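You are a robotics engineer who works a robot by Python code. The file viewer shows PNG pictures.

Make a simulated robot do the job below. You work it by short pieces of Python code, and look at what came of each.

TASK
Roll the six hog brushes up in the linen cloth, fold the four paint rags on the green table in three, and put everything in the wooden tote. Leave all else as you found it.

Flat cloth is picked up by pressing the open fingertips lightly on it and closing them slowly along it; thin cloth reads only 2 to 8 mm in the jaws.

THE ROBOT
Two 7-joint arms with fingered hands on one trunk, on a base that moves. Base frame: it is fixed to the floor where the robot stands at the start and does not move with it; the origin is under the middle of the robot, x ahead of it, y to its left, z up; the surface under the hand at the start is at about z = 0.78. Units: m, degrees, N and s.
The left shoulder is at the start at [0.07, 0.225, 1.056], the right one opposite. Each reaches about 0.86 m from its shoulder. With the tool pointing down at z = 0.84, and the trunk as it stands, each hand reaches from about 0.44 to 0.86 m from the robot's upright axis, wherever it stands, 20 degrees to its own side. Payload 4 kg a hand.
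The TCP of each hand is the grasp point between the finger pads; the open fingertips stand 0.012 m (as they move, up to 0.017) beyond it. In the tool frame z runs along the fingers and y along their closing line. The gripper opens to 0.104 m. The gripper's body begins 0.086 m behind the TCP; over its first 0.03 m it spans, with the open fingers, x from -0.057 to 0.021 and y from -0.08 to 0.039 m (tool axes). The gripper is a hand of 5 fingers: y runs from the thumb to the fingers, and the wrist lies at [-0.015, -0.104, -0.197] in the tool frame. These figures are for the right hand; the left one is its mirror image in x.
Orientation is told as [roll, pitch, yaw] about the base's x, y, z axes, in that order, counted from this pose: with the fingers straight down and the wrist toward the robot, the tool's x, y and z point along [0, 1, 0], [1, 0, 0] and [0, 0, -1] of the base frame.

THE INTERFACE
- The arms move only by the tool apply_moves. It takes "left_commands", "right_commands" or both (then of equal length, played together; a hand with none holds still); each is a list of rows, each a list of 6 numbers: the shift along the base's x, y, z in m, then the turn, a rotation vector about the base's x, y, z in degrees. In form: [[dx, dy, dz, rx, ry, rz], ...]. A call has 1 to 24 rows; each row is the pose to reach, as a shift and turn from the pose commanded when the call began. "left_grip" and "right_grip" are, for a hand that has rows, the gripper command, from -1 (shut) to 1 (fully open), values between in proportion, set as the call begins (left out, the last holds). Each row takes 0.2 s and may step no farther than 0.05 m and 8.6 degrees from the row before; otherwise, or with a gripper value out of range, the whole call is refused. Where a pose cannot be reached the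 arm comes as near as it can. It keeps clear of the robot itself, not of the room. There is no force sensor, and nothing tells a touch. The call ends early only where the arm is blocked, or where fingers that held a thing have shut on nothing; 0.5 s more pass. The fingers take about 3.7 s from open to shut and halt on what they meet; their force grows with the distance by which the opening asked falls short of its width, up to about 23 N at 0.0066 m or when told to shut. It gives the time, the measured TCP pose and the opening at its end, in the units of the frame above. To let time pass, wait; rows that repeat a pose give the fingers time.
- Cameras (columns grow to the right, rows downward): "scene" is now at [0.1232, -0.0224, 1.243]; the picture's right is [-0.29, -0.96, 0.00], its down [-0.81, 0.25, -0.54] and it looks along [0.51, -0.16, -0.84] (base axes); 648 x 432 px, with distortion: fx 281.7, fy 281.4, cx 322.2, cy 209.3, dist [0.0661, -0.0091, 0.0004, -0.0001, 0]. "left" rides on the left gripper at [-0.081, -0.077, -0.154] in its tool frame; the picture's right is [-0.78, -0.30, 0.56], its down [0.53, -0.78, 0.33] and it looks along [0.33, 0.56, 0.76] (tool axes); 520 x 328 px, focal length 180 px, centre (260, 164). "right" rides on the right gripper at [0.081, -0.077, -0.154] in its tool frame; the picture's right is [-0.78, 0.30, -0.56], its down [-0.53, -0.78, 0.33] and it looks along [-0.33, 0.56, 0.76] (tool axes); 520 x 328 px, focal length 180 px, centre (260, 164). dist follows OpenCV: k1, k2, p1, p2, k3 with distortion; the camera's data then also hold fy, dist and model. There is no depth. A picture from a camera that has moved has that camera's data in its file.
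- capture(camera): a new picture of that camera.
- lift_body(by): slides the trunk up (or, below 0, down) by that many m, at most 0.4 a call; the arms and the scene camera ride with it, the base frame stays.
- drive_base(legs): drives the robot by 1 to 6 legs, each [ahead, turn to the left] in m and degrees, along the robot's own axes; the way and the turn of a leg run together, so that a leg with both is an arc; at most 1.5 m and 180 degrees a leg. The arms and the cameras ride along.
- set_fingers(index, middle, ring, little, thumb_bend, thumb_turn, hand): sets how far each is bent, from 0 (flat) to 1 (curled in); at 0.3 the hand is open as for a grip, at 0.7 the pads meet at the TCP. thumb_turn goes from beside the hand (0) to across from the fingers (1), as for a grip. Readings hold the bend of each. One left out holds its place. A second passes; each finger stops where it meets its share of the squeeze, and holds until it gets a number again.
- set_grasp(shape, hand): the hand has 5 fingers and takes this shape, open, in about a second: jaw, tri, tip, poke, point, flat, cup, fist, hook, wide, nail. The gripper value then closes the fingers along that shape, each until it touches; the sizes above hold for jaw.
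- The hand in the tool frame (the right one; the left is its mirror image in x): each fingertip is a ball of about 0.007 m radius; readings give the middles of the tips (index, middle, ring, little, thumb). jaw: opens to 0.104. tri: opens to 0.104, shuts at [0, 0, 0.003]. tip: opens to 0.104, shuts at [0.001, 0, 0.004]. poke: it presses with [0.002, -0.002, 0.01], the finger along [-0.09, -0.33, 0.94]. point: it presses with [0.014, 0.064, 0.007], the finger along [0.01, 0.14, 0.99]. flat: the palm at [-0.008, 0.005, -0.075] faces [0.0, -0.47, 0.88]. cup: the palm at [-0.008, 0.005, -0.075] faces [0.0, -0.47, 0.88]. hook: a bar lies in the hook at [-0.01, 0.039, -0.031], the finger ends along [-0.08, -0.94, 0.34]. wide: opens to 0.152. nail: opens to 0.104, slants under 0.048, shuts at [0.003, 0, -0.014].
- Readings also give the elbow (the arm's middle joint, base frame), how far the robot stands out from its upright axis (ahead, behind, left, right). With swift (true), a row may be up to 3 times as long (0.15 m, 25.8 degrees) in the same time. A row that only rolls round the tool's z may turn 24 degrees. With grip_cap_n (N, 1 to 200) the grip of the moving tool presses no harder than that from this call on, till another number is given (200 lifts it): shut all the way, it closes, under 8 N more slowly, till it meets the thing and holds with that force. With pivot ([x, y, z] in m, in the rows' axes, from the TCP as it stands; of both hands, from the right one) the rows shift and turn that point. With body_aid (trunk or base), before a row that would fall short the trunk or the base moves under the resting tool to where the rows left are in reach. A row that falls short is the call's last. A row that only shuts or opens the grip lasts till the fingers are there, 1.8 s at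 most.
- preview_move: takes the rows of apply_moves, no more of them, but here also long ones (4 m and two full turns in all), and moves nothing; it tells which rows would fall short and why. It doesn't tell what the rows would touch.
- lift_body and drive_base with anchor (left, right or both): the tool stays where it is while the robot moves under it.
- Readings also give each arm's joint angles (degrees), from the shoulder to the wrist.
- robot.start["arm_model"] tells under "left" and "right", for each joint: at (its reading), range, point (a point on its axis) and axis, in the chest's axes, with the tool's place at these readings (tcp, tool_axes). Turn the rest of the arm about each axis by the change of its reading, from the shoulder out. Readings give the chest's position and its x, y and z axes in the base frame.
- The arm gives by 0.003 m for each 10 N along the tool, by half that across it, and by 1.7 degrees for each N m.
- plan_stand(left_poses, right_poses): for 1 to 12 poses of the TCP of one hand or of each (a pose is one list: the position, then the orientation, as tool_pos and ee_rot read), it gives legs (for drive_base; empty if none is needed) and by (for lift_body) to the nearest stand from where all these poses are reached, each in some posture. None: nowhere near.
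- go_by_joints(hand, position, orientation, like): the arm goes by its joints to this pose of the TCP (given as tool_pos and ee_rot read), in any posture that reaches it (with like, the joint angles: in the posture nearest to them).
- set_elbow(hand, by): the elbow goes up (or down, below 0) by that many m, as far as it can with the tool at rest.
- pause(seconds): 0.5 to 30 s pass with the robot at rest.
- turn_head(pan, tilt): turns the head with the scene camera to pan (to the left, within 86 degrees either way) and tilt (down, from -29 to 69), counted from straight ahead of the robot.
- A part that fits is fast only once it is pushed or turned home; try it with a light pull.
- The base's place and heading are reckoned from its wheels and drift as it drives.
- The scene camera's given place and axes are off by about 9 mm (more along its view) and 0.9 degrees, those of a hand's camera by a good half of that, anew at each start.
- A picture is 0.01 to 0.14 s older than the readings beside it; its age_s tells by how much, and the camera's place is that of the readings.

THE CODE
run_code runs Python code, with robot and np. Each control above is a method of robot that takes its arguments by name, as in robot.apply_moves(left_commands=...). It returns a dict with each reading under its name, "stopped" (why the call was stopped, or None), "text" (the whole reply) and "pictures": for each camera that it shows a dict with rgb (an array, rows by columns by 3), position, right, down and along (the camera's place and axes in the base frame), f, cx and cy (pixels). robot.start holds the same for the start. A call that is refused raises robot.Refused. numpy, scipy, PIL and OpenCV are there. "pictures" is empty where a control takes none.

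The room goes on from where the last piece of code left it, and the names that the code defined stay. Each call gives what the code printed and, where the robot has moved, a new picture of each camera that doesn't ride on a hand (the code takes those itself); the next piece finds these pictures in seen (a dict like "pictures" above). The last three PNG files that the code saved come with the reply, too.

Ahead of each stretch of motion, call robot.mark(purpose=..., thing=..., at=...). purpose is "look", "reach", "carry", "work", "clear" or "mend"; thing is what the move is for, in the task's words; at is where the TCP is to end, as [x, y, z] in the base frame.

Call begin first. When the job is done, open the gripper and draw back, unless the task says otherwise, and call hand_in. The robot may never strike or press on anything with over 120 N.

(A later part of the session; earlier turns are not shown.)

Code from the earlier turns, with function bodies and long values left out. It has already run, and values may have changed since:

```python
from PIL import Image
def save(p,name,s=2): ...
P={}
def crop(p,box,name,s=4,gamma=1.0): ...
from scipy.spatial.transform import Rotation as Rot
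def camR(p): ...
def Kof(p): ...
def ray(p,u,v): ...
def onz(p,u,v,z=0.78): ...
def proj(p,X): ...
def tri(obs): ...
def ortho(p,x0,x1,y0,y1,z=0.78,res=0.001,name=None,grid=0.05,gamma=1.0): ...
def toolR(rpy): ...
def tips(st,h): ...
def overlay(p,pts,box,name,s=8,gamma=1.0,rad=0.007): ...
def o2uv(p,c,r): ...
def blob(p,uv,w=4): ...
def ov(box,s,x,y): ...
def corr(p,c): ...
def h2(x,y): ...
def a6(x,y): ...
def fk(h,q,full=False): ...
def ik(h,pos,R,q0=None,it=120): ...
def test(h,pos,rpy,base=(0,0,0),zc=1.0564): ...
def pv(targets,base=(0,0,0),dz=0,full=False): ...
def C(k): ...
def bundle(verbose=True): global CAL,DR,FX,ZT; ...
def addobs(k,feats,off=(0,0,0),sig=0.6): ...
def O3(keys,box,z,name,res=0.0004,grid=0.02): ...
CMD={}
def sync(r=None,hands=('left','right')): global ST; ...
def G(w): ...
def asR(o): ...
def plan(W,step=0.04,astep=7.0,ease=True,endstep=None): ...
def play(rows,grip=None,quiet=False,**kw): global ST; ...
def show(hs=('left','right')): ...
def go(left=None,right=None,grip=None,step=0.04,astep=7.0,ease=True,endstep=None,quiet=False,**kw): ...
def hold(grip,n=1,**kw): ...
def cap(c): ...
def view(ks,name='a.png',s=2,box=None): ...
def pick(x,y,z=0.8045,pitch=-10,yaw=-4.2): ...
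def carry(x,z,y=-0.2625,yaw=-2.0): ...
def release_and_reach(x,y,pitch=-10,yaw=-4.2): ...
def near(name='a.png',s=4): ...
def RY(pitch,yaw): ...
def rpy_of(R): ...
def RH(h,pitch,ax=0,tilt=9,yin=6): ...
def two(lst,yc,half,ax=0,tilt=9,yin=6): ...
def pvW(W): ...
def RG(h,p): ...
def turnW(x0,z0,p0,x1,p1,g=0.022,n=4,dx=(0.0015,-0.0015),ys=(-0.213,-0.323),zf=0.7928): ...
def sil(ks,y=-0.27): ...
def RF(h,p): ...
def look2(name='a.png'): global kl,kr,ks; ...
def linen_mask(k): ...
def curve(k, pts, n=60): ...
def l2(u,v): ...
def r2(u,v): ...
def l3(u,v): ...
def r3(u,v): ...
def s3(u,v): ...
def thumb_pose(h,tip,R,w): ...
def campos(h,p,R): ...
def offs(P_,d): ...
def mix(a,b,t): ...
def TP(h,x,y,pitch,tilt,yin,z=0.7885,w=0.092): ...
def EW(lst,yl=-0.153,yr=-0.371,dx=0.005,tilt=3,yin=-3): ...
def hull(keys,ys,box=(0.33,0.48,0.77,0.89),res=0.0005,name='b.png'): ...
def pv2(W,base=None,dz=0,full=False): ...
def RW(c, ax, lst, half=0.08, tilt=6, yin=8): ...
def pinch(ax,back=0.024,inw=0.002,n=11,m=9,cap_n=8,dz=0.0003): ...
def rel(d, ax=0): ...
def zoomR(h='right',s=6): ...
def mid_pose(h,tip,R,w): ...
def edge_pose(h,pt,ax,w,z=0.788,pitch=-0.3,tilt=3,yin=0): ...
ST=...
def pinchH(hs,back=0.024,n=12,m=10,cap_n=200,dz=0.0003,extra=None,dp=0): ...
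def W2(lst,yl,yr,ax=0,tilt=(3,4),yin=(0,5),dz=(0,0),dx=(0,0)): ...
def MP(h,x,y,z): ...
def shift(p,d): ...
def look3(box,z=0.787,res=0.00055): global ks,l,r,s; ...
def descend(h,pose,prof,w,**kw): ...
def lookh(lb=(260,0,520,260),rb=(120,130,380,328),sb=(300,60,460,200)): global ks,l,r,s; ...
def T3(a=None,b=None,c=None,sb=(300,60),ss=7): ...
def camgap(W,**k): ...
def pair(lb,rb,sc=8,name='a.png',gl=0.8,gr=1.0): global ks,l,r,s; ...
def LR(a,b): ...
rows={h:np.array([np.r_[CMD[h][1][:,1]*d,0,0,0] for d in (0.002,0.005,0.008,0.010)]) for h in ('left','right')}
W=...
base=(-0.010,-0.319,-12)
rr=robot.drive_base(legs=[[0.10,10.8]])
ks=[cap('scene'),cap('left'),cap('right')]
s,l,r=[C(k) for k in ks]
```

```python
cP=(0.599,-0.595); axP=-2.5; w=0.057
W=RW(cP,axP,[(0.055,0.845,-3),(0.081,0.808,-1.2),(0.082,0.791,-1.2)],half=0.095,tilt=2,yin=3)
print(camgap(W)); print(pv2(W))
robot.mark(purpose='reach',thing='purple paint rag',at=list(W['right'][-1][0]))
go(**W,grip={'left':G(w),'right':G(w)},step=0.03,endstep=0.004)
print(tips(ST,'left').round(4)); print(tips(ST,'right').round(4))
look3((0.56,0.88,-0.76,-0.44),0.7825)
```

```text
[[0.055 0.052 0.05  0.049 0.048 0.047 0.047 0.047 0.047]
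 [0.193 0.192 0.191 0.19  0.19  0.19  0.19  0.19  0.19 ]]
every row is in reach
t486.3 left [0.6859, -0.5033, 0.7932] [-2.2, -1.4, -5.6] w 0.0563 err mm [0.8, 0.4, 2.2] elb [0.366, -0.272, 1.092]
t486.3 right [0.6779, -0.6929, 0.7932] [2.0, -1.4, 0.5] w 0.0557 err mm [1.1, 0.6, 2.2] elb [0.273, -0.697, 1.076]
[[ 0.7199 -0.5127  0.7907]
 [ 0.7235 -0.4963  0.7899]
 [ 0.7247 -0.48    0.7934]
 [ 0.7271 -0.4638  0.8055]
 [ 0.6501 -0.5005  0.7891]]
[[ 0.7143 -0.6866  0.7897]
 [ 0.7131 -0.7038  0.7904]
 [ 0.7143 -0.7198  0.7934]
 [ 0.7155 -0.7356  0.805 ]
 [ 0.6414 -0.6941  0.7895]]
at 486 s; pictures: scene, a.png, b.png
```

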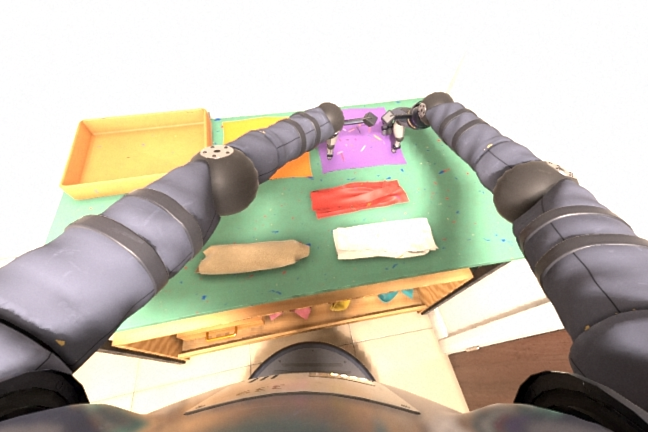

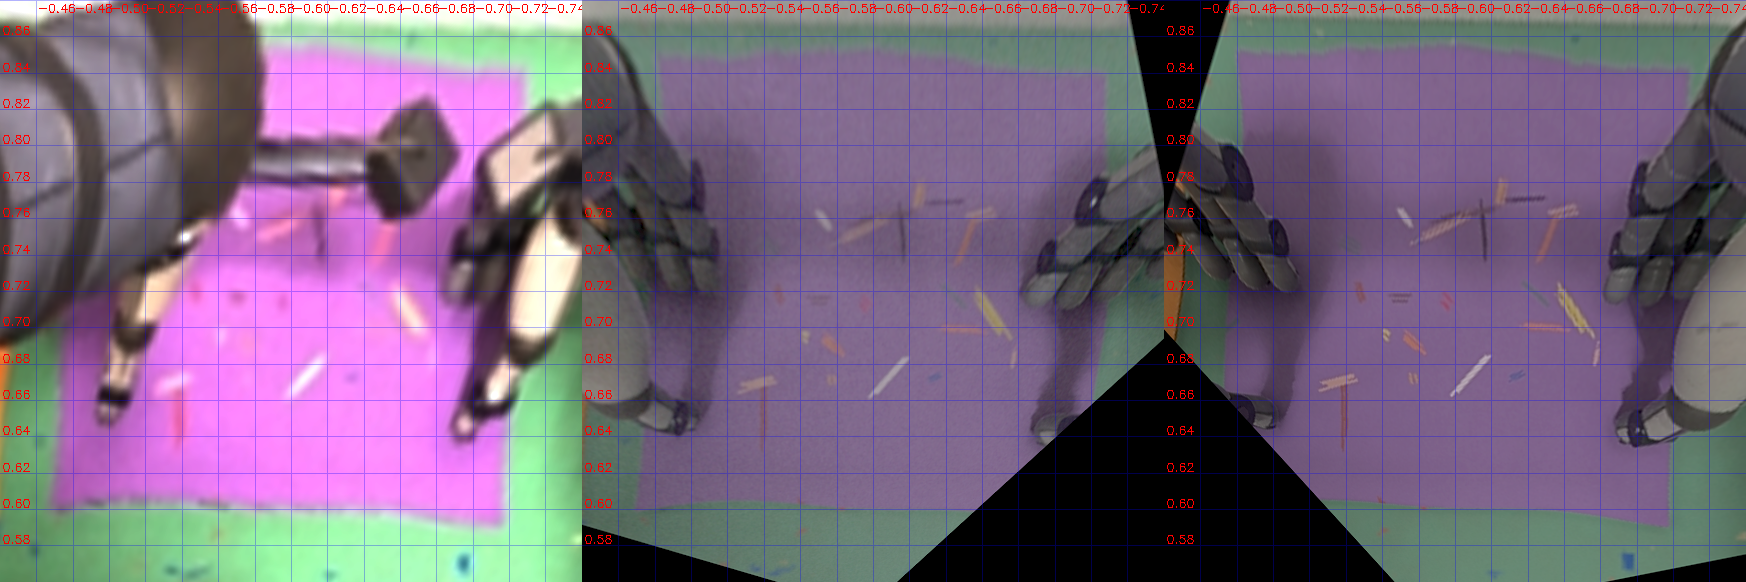

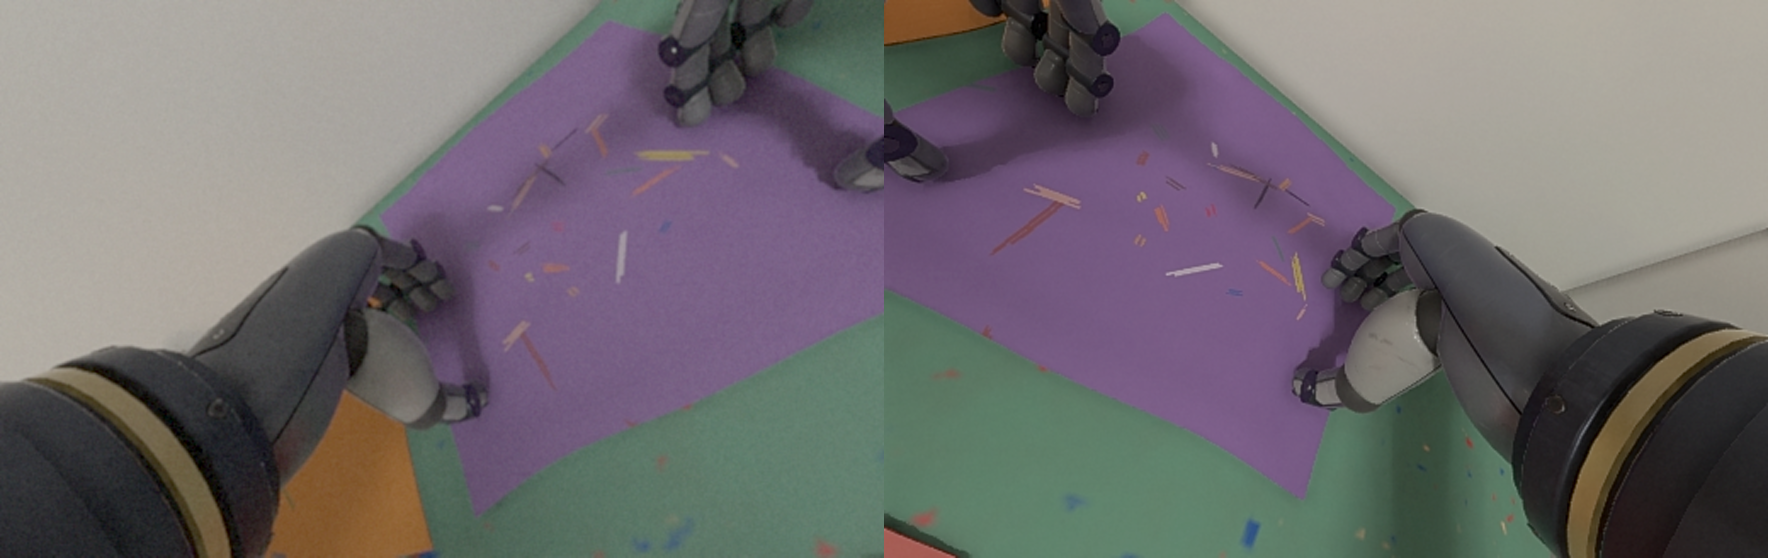

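```python
def closeH(hs,w0,w1,frac=0.45,dp=0,dz=0.0,cap_n=200,extra_rows=1):
    # close from w0 to w1 (w1<=0: shut) while the hand eases back so that the thumb nearly stays put
    d=w0-max(w1,0); m=max(2,int(round(d/0.028/0.2))); n=m+extra_rows; t=np.minimum(1,np.arange(1,n+1)/m)[:,None]; rows={}
    for h in hs:
        u=CMD[h][1][:,1].copy(); u[2]=0; u/=np.linalg.norm(u); v=np.array([-u[1],u[0],0])
        q=dp[h] if isinstance(dp,dict) else dp
        rows[h]=np.c_[-t*frac*d*u+[0,0,dz],np.ones((n,1))*v*q]
    return play(rows,{h:(G(w1) if w1>0 else -1) for h in hs},grip_cap_n=cap_n)
closeH(['left','right'],0.056,0.028,dp={'left':0.8,'right':0.5},extra_rows=0)
print(tips(ST,'left').round(4)); print(tips(ST,'right').round(4))
look3((0.56,0.88,-0.76,-0.44),0.7825)
```

```text
t487.8 left [0.674, -0.5022, 0.7917] [-1.9, -0.6, -5.7] w 0.0182 err mm [1.5, 0.3, 0.7] elb [0.377, -0.25, 1.089]
t487.8 right [0.6658, -0.6924, 0.7918] [2.1, -1.0, 0.6] w 0.0166 err mm [1.6, 1.2, 0.8] elb [0.26, -0.716, 1.072]
[[ 0.6827 -0.5084  0.79  ]
 [ 0.691  -0.4935  0.7876]
 [ 0.6893 -0.4773  0.7894]
 [ 0.6932 -0.4614  0.8027]
 [ 0.6684 -0.5027  0.7924]]
[[ 0.6758 -0.6875  0.7902]
 [ 0.6803 -0.7028  0.7885]
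 [ 0.6769 -0.7197  0.7905]
 [ 0.6781 -0.7354  0.8035]
 [ 0.6574 -0.6913  0.791 ]]
at 488 s; pictures: scene, a.png, b.png
```

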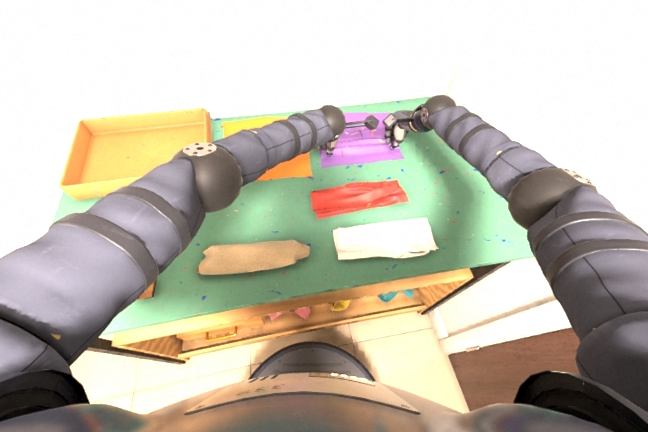

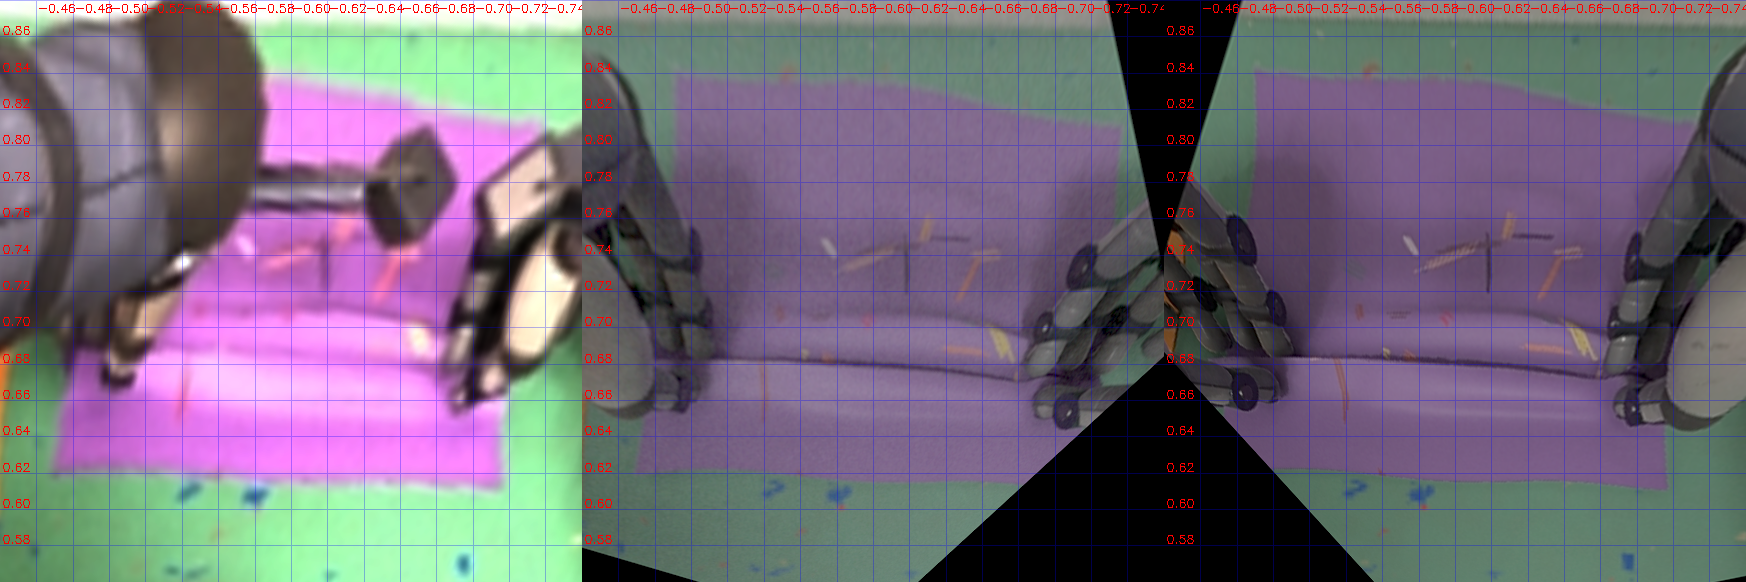

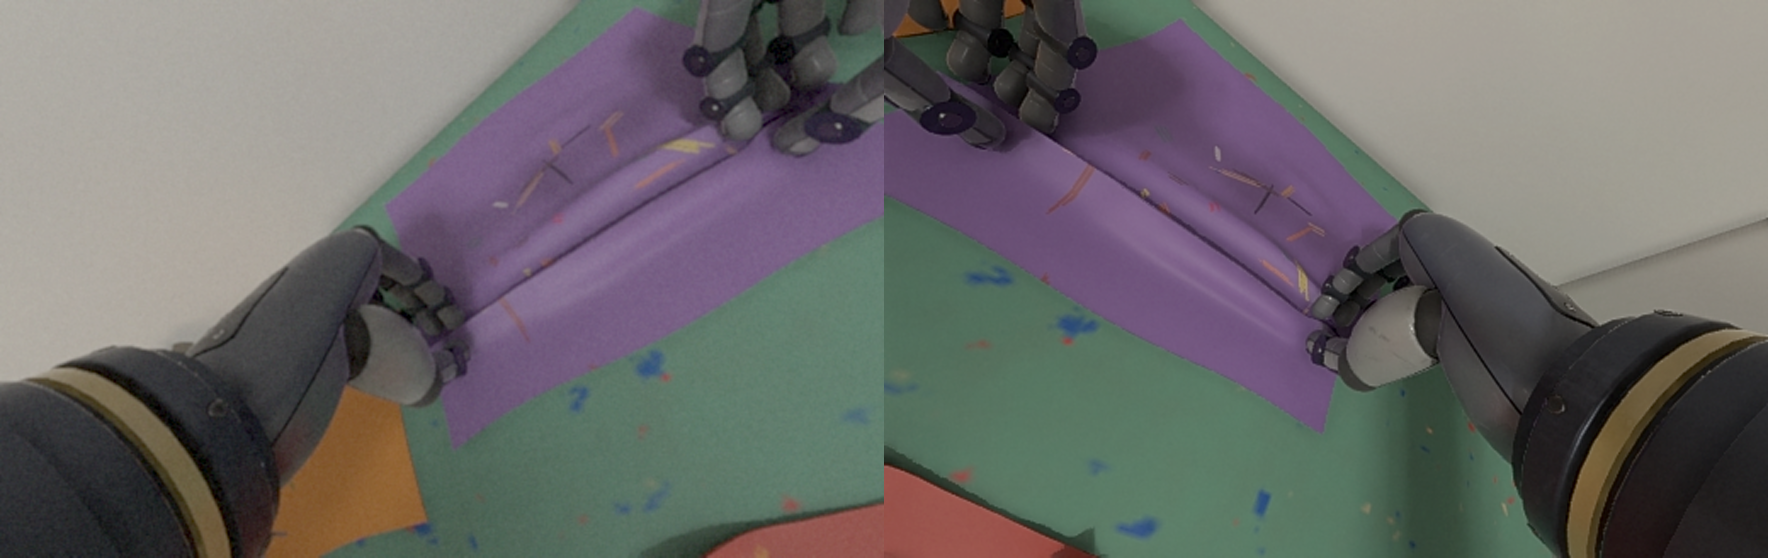

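```python
a=overlay(P[ks[1]],[],(380,20,520,130),None,7,0.5); b=overlay(P[ks[2]],[],(0,20,130,130),None,7,0.6)
Image.fromarray(np.hstack([a,b])).save('a.png')
print(ST['left_bend'],ST['right_bend'])
def LRp(a,b):
    X,e=tri([(l,a[0]/1.7-0.2,a[1]/1.7-0.2),(r,(b[0]-884)/1.7-0.2,b[1]/1.7-0.2)]); return X.round(4),e
print(LRp((502,301),(1090,168)),LRp((526,338),(1049,212)),LRp((685,146),(1302,278)),LRp((658,176),(1277,272)))
```

```text
[0.7, 0.64, 0.66, 0.66, 0.65, 1.0] [0.7, 0.65, 0.68, 0.68, 0.65, 1.0]
(array([ 0.6735, -0.5409,  0.7941]), [array([-0.3, -0.6]), array([-0.6,  0.5])]) (array([ 0.6499, -0.539 ,  0.7814]), [array([0.5, 1. ]), array([ 1.1, -0.9])]) (array([ 0.6858, -0.664 ,  0.794 ]), [array([-0.6, -1.4]), array([-0.9,  0.9])]) (array([ 0.6865, -0.6499,  0.7836]), [array([-0.5, -1.1]), array([-0.7,  0.7])])
at 488 s; pictures: a.png
```

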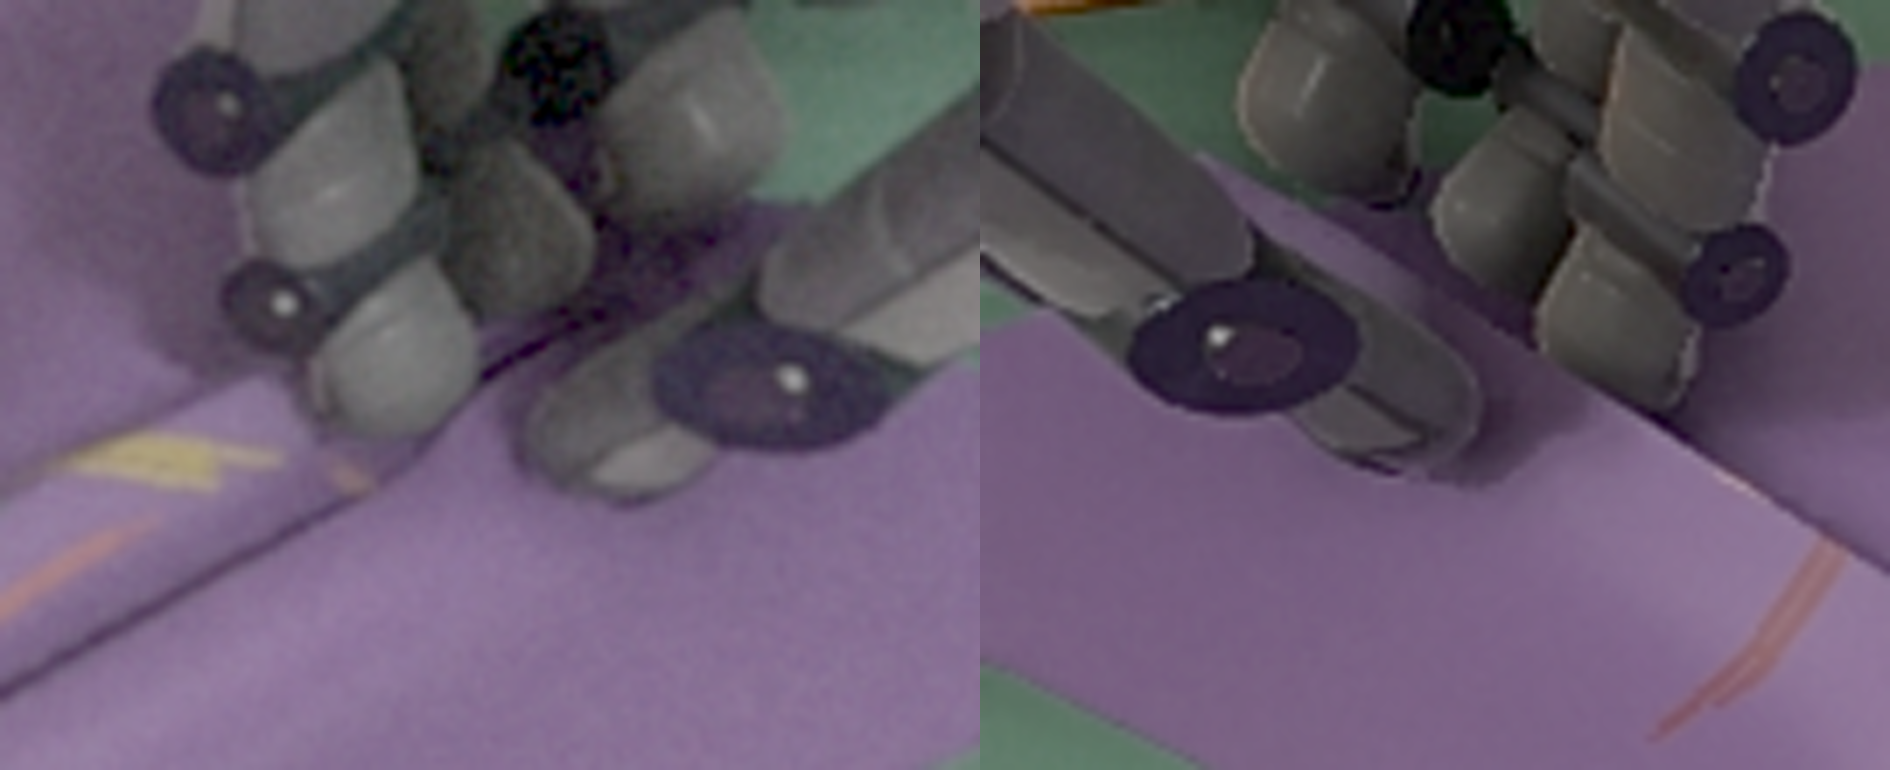

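```python
play({h:np.array([[0,0,0.0003,0,-0.3,0]]*4) for h in ('left','right')},{'left':-1,'right':-1},grip_cap_n=200)
print(ST['left_bend'],ST['right_bend'])
k0=(cap('left'),cap('right'))
robot.mark(purpose='work',thing='purple paint rag',at=[0.655,-0.692,0.825])
play({h:np.array([[x,0,z,0,0,0] for x,z in [(0,0.003),(0,0.007),(-0.001,0.013),(-0.003,0.021),(-0.007,0.031)]]) for h in ('left','right')})
print(ST['left_bend'],ST['right_bend'])
look3((0.56,0.88,-0.76,-0.44),0.7825)
a=overlay(P[k0[0]],[],(380,20,520,130),None,7,0.5); b=overlay(P[k0[1]],[],(0,20,130,130),None,7,0.6)
Image.fromarray(np.hstack([a,b])).save('a.png')
```

```text
t489.5 left [0.6732, -0.5018, 0.7923] [-1.9, -0.6, -5.6] w 0.003 err mm [0.7, 0.7, 1.0] elb [0.377, -0.249, 1.089]
t489.5 right [0.6656, -0.6928, 0.7931] [2.1, -1.0, 0.6] w 0.0045 err mm [1.4, 0.8, 1.8] elb [0.26, -0.716, 1.072]
[0.7, 0.71, 0.71, 0.71, 0.69, 1.0] [0.7, 0.7, 0.71, 0.71, 0.69, 1.0]
t491.2 left [0.6665, -0.5022, 0.8218] [-1.8, -0.5, -5.6] w 0.0 err mm [1.0, 0.3, -0.5] elb [0.393, -0.224, 1.1]
t491.2 right [0.6579, -0.6936, 0.8211] [2.1, -0.8, 0.5] w 0.0 err mm [0.7, -0.0, -1.2] elb [0.249, -0.741, 1.086]
[0.68, 0.71, 0.72, 0.72, 0.72, 1.0] [0.7, 0.69, 0.72, 0.72, 0.72, 1.0]
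at 492 s; pictures: scene, b.png, a.png
```

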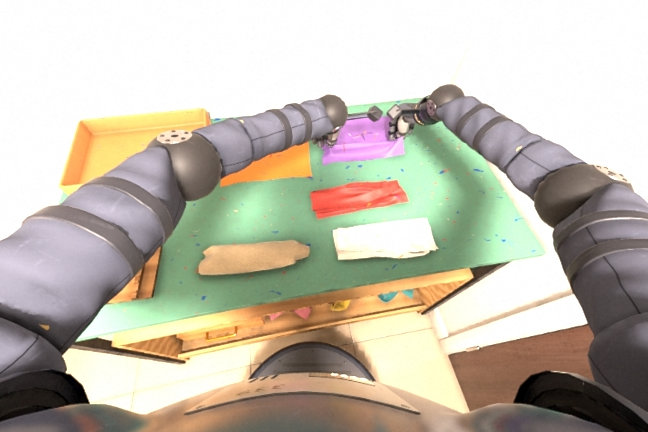

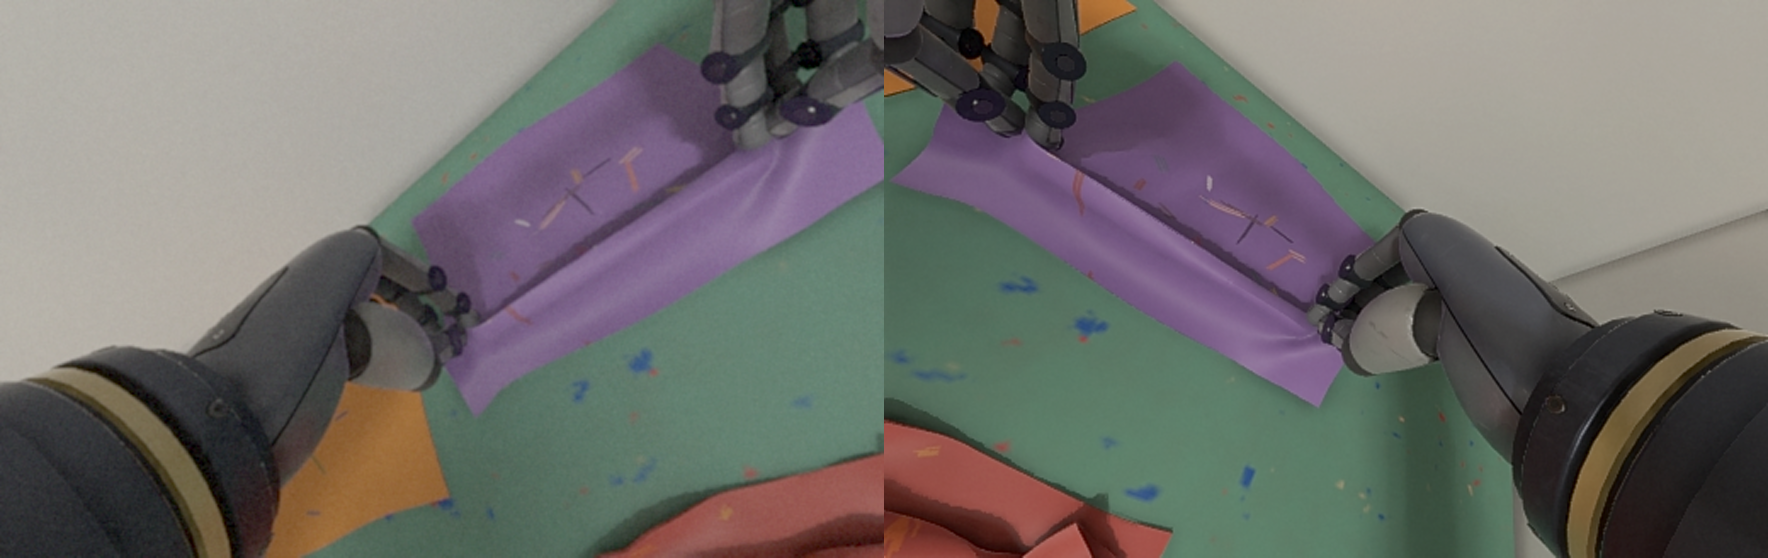

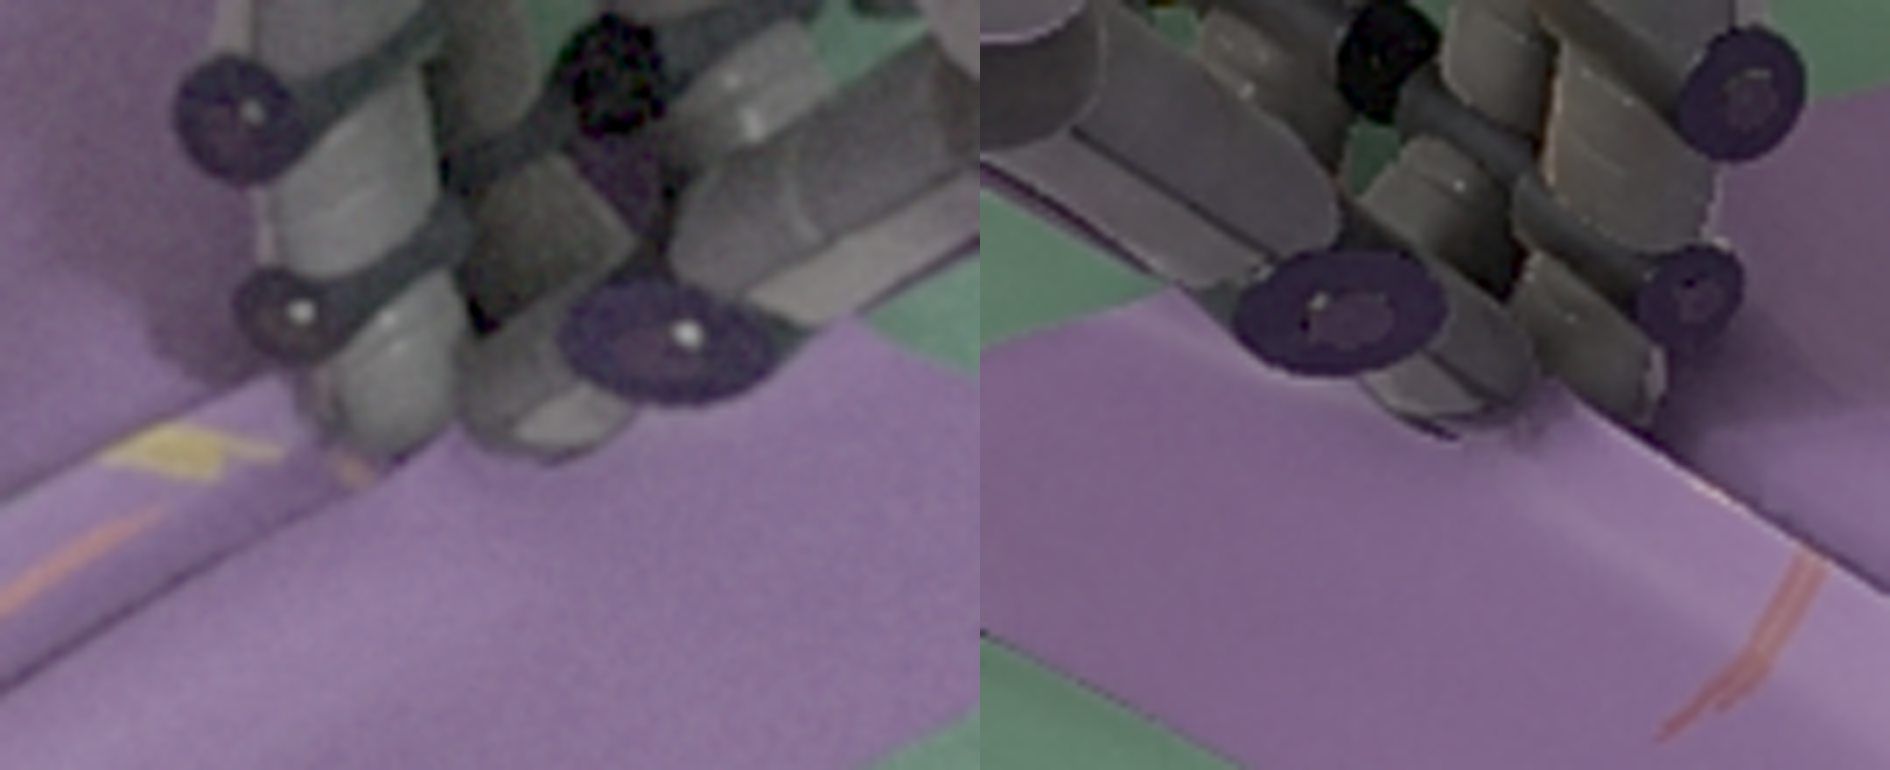

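```python
def relW(lst):
    W={}
    for h in ('left','right'):
        p,R=CMD[h]; W[h]=[]
        for e in lst:
            f,z,dp=e[:3]; a=np.radians(AX); u=np.array([np.cos(a),np.sin(a),0]); v=np.array([-np.sin(a),np.cos(a),0])
            W[h].append((np.r_[(p+f*u)[:2],z],Rot.from_rotvec(v*dp,degrees=True).as_matrix()@R))
    return W
AX=-2.5
W=relW([(-0.02,0.85,-1),(-0.06,0.872,-2),(-0.118,0.878,-3)])
robot.mark(purpose='work',thing='purple paint rag',at=list(W['right'][-1][0]))
go(**W,step=0.014)
look3((0.50,0.78,-0.76,-0.44),0.7825)
```

```text
t494.5 left [0.5493, -0.4972, 0.877] [-1.9, -3.9, -5.2] w 0.0 err mm [1.7, 0.1, -1.0] elb [0.416, -0.159, 1.117]
t494.5 right [0.5405, -0.6884, 0.8776] [2.1, -3.8, 0.4] w 0.0 err mm [1.2, 0.0, -0.4] elb [0.142, -0.836, 1.107]
at 495 s; pictures: scene, a.png, b.png
```

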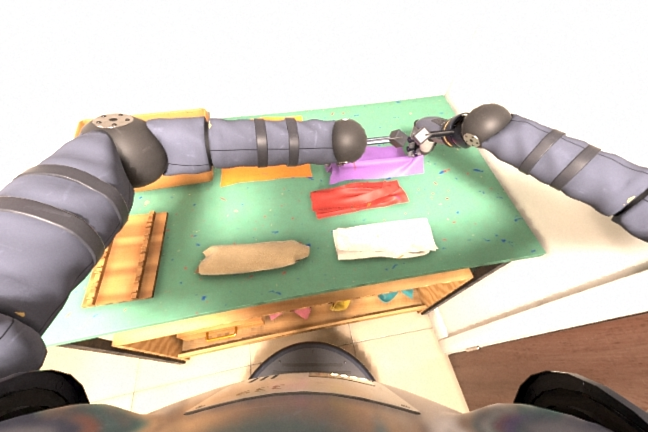

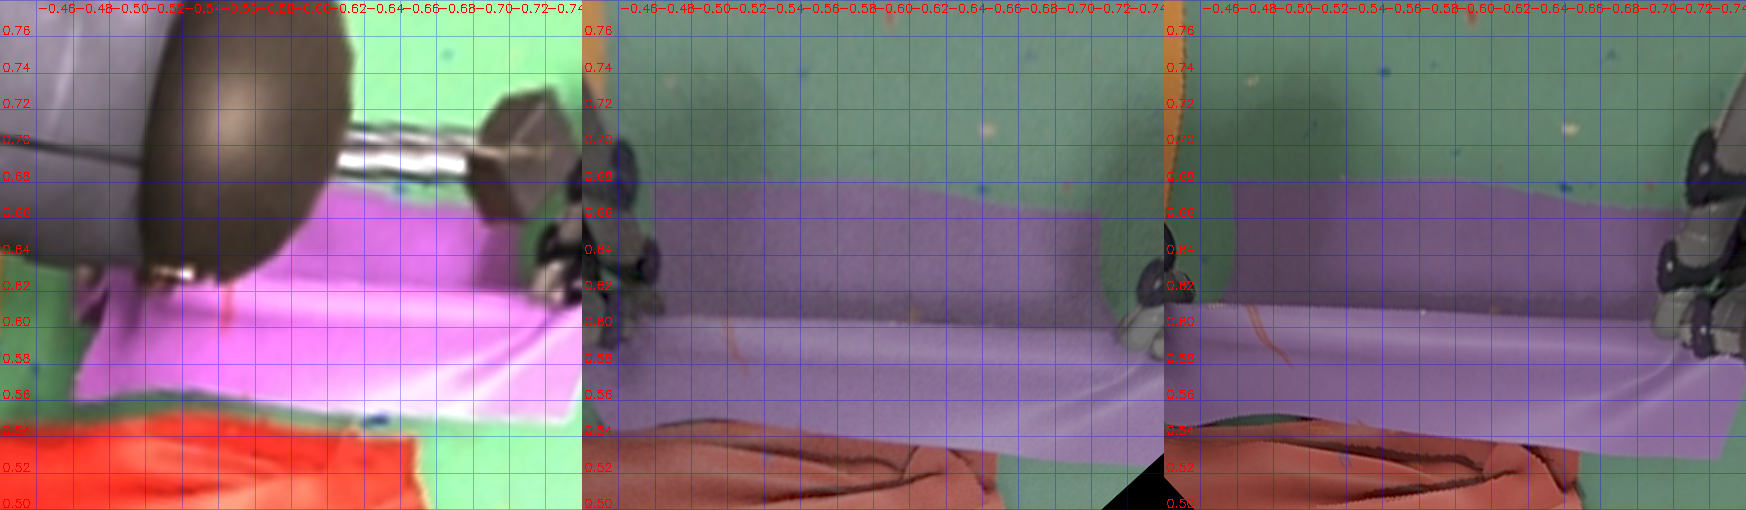

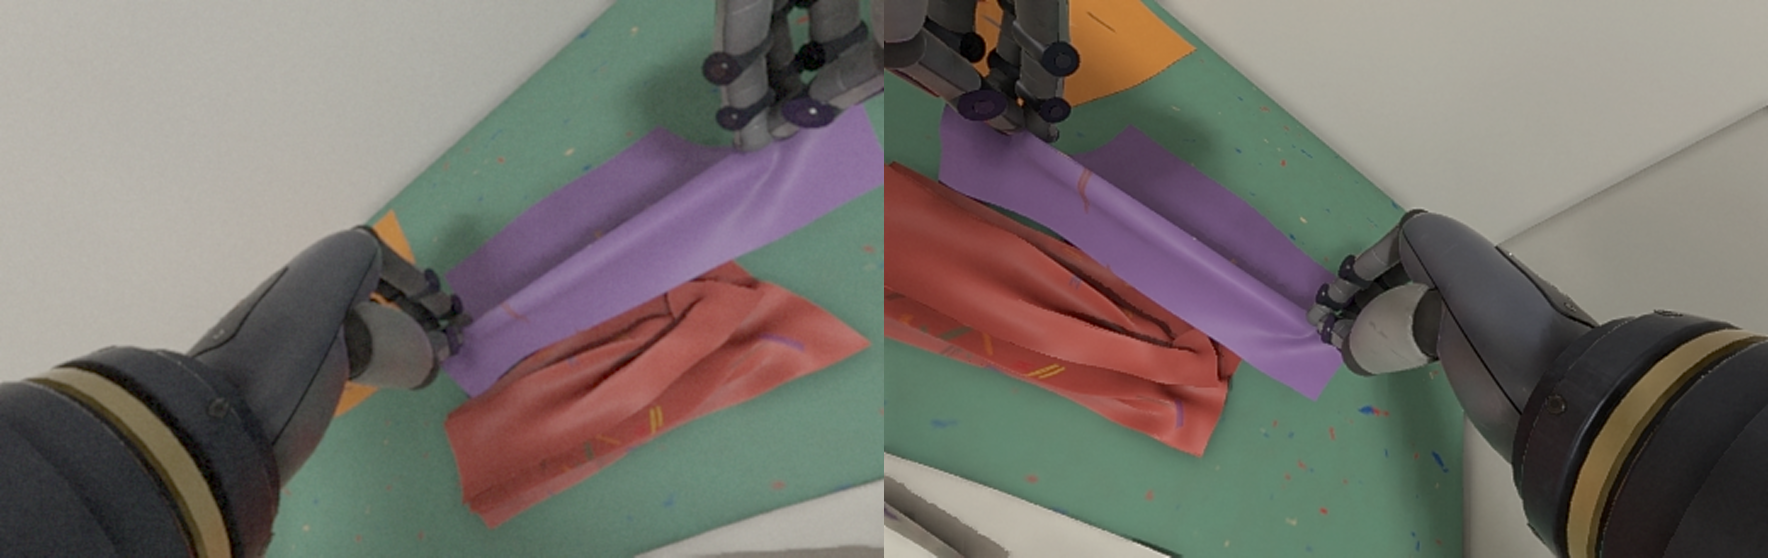

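```python
W=relW([(0.042,0.879,2),(0.078,0.858,4),(0.108,0.828,6),(0.126,0.802,8)])
W['left']=[offs(p,[0.005*f,0,0]) for p,f in zip(W['left'],(1,1,1,1))]
print(pv2(W))
robot.mark(purpose='work',thing='purple paint rag',at=list(W['right'][-1][0]))
go(**W,step=0.012)
look3((0.50,0.74,-0.76,-0.44),0.787)
```

```text
every row is in reach
t499.3 left [0.6789, -0.5024, 0.8019] [-2.1, 4.2, -5.7] w 0.0 err mm [0.4, 0.4, -0.1] elb [0.361, -0.287, 1.104]
t499.3 right [0.6663, -0.6933, 0.8014] [2.3, 3.8, 0.4] w 0.0 err mm [1.1, 0.6, -0.6] elb [0.275, -0.701, 1.085]
at 500 s; pictures: scene, a.png, b.png
```

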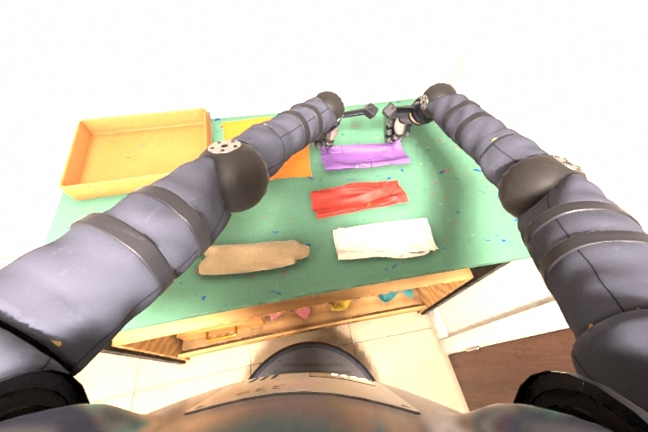

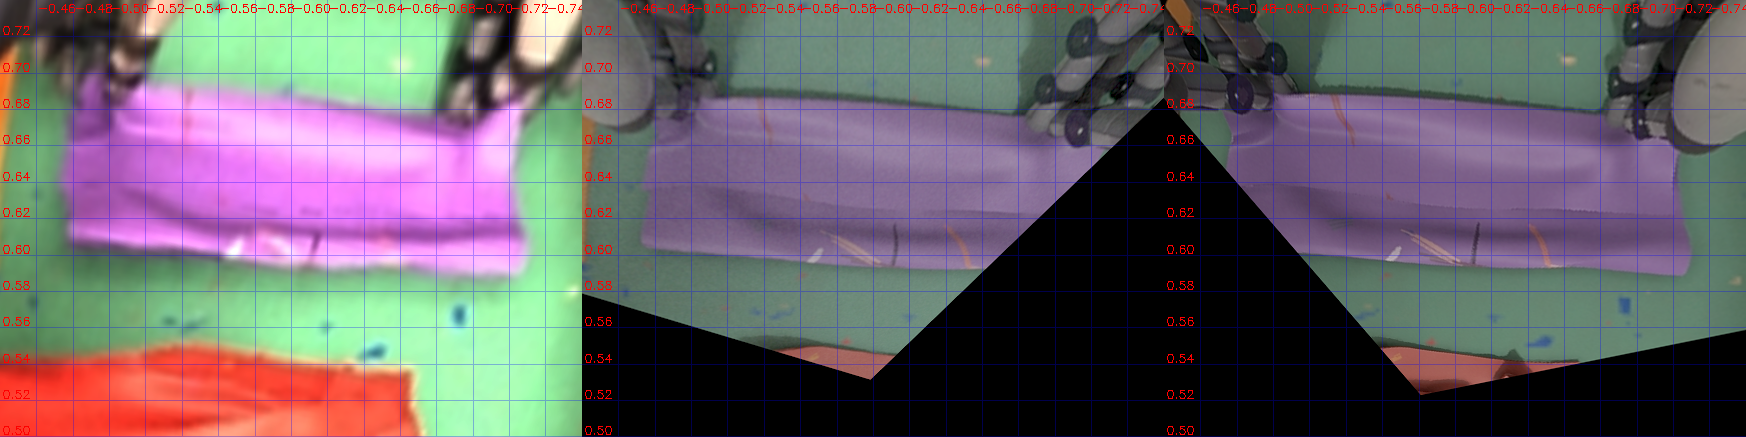

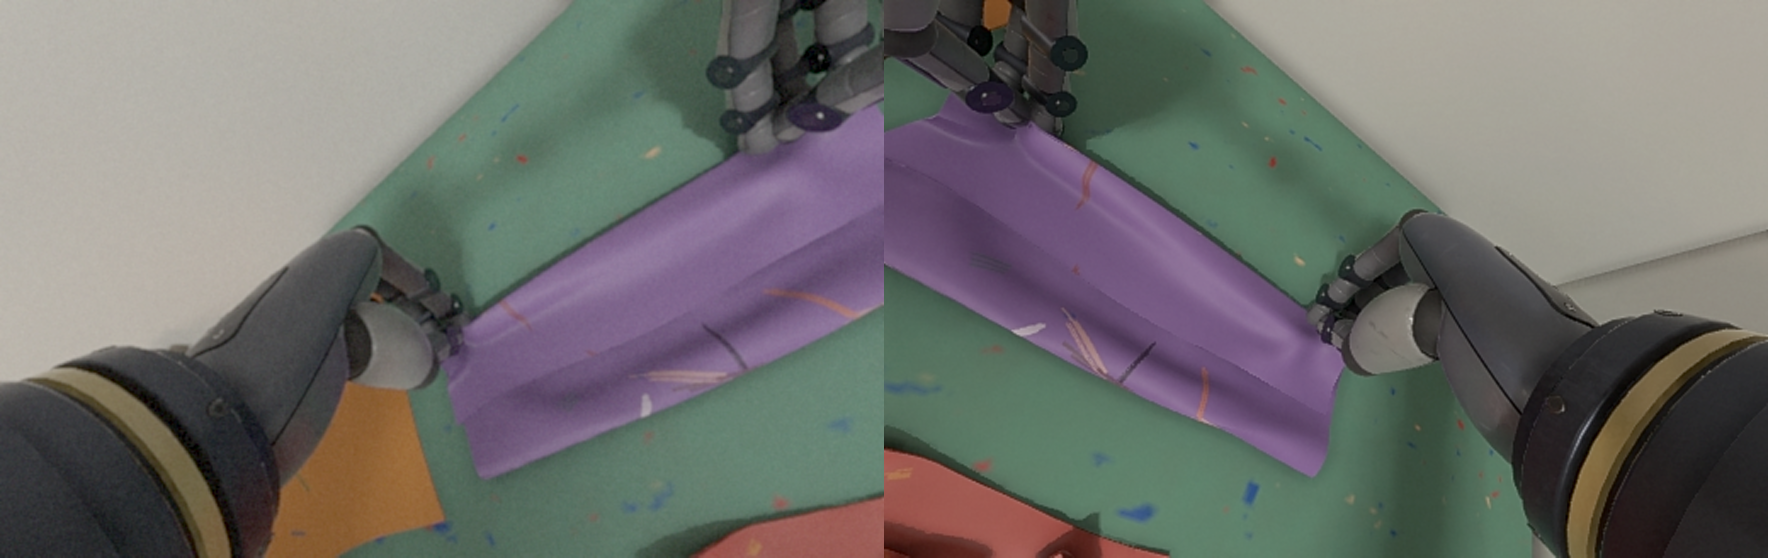

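```python
W=relW([(0.004,0.813,-3),(-0.006,0.811,-9),(-0.022,0.803,-16)])
go(**W,step=0.007,astep=4)
look3((0.50,0.74,-0.76,-0.44),0.787)
```

```text
t503.6 left [0.6573, -0.5016, 0.8032] [-1.5, -11.7, -5.5] w 0.0 err mm [0.8, 0.2, 0.2] elb [0.388, -0.203, 1.073]
t503.6 right [0.6438, -0.6926, 0.8032] [1.4, -12.2, 0.4] w 0.0 err mm [0.6, 0.4, 0.2] elb [0.208, -0.769, 1.063]
at 504 s; pictures: scene, a.png, b.png
```

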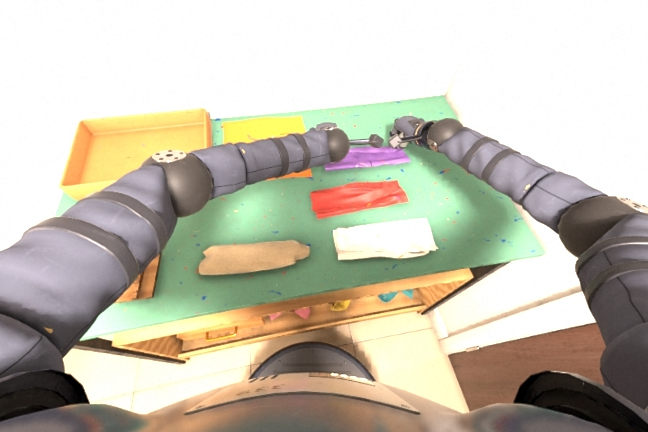

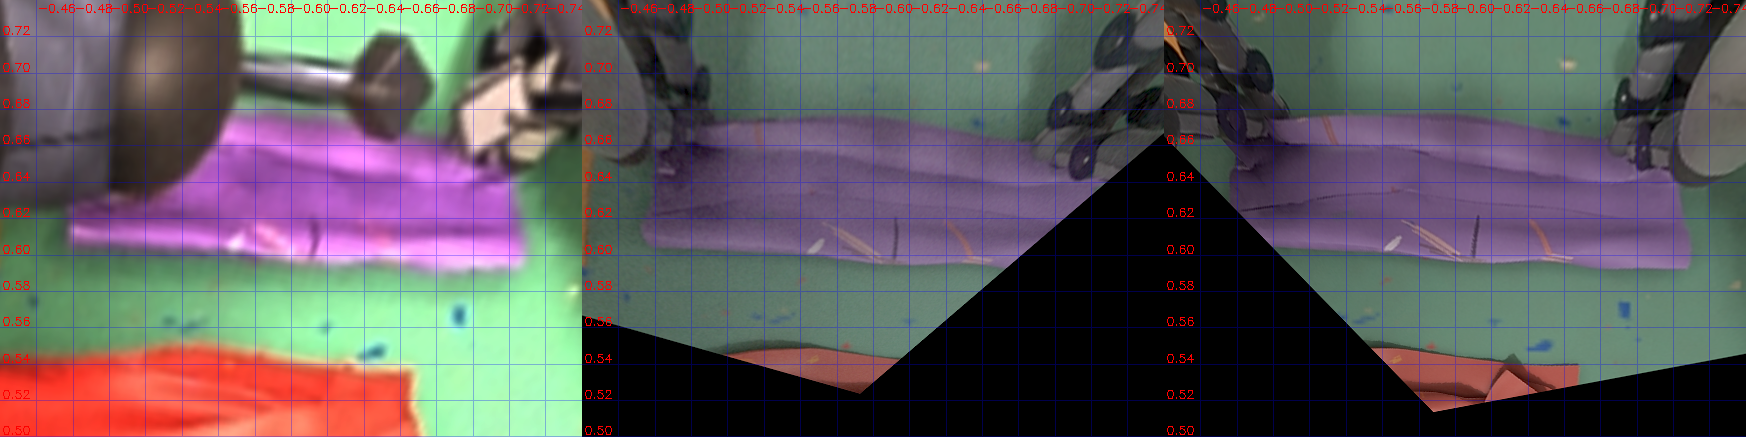

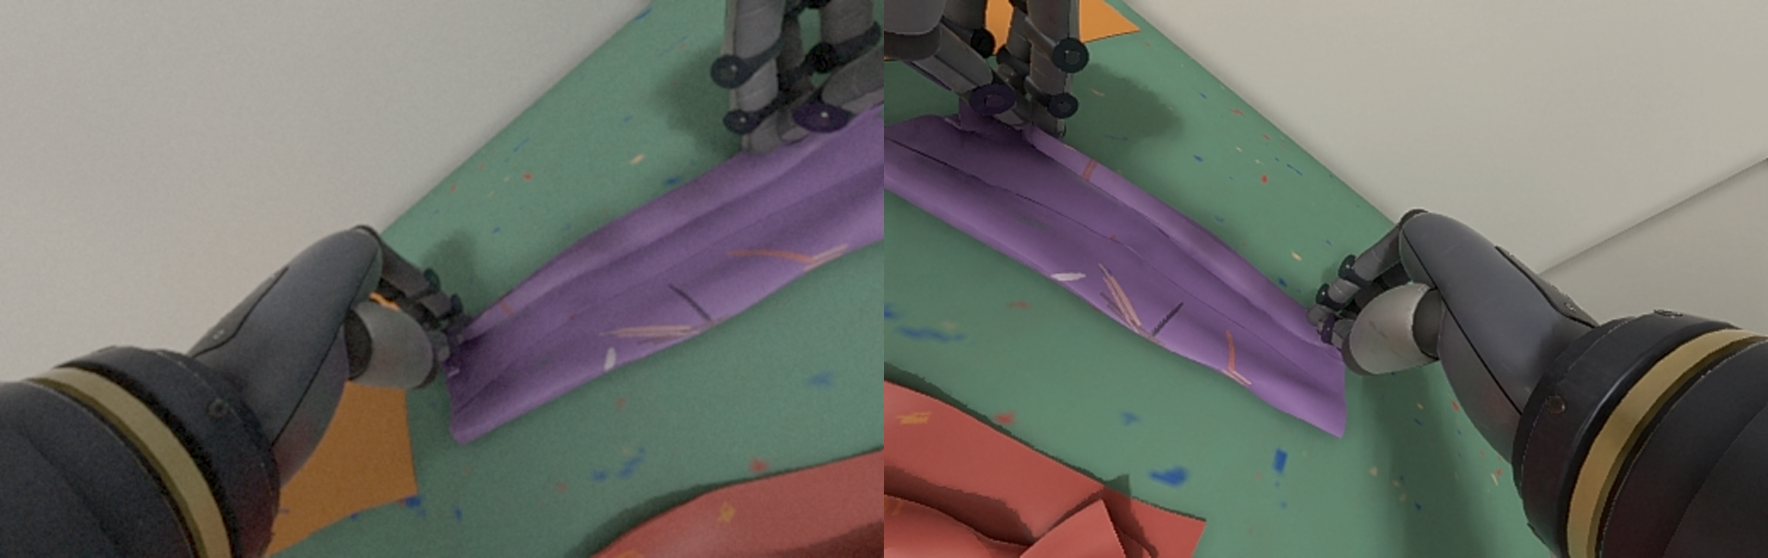

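```python
robot.mark(purpose='mend',thing='purple paint rag',at=[0.664,-0.693,0.80])
W=relW([(0.010,0.803,8),(0.019,0.799,16)])
go(**W,step=0.008,astep=5,quiet=True)
robot.mark(purpose='clear',thing='purple paint rag',at=[0.66,-0.68,0.86])
play({h:np.array([[0.002,0,0.001,0,0,0],[0.004,0,0.002,0,0,0],[0.007,0,0.004,0,0,0],[0.009,0,0.008,0,0,0]]) for h in ('left','right')},{'left':G(0.02),'right':G(0.02)},quiet=True)
W=relW([(0.0,0.83,-3),(-0.02,0.865,-8)])
go(**W,step=0.025)
look3((0.50,0.74,-0.76,-0.44),0.787)
```

```text
t507.8 left [0.6594, -0.5006, 0.8586] [-1.7, -3.9, -5.3] w 0.021 err mm [-5.1, 1.2, -6.4] elb [0.405, -0.198, 1.11]
t507.8 right [0.6497, -0.6928, 0.8607] [1.6, -4.0, 0.3] w 0.02 err mm [-1.5, 0.1, -4.3] elb [0.2321, -0.772, 1.106]
at 508 s; pictures: scene, a.png, b.png
```

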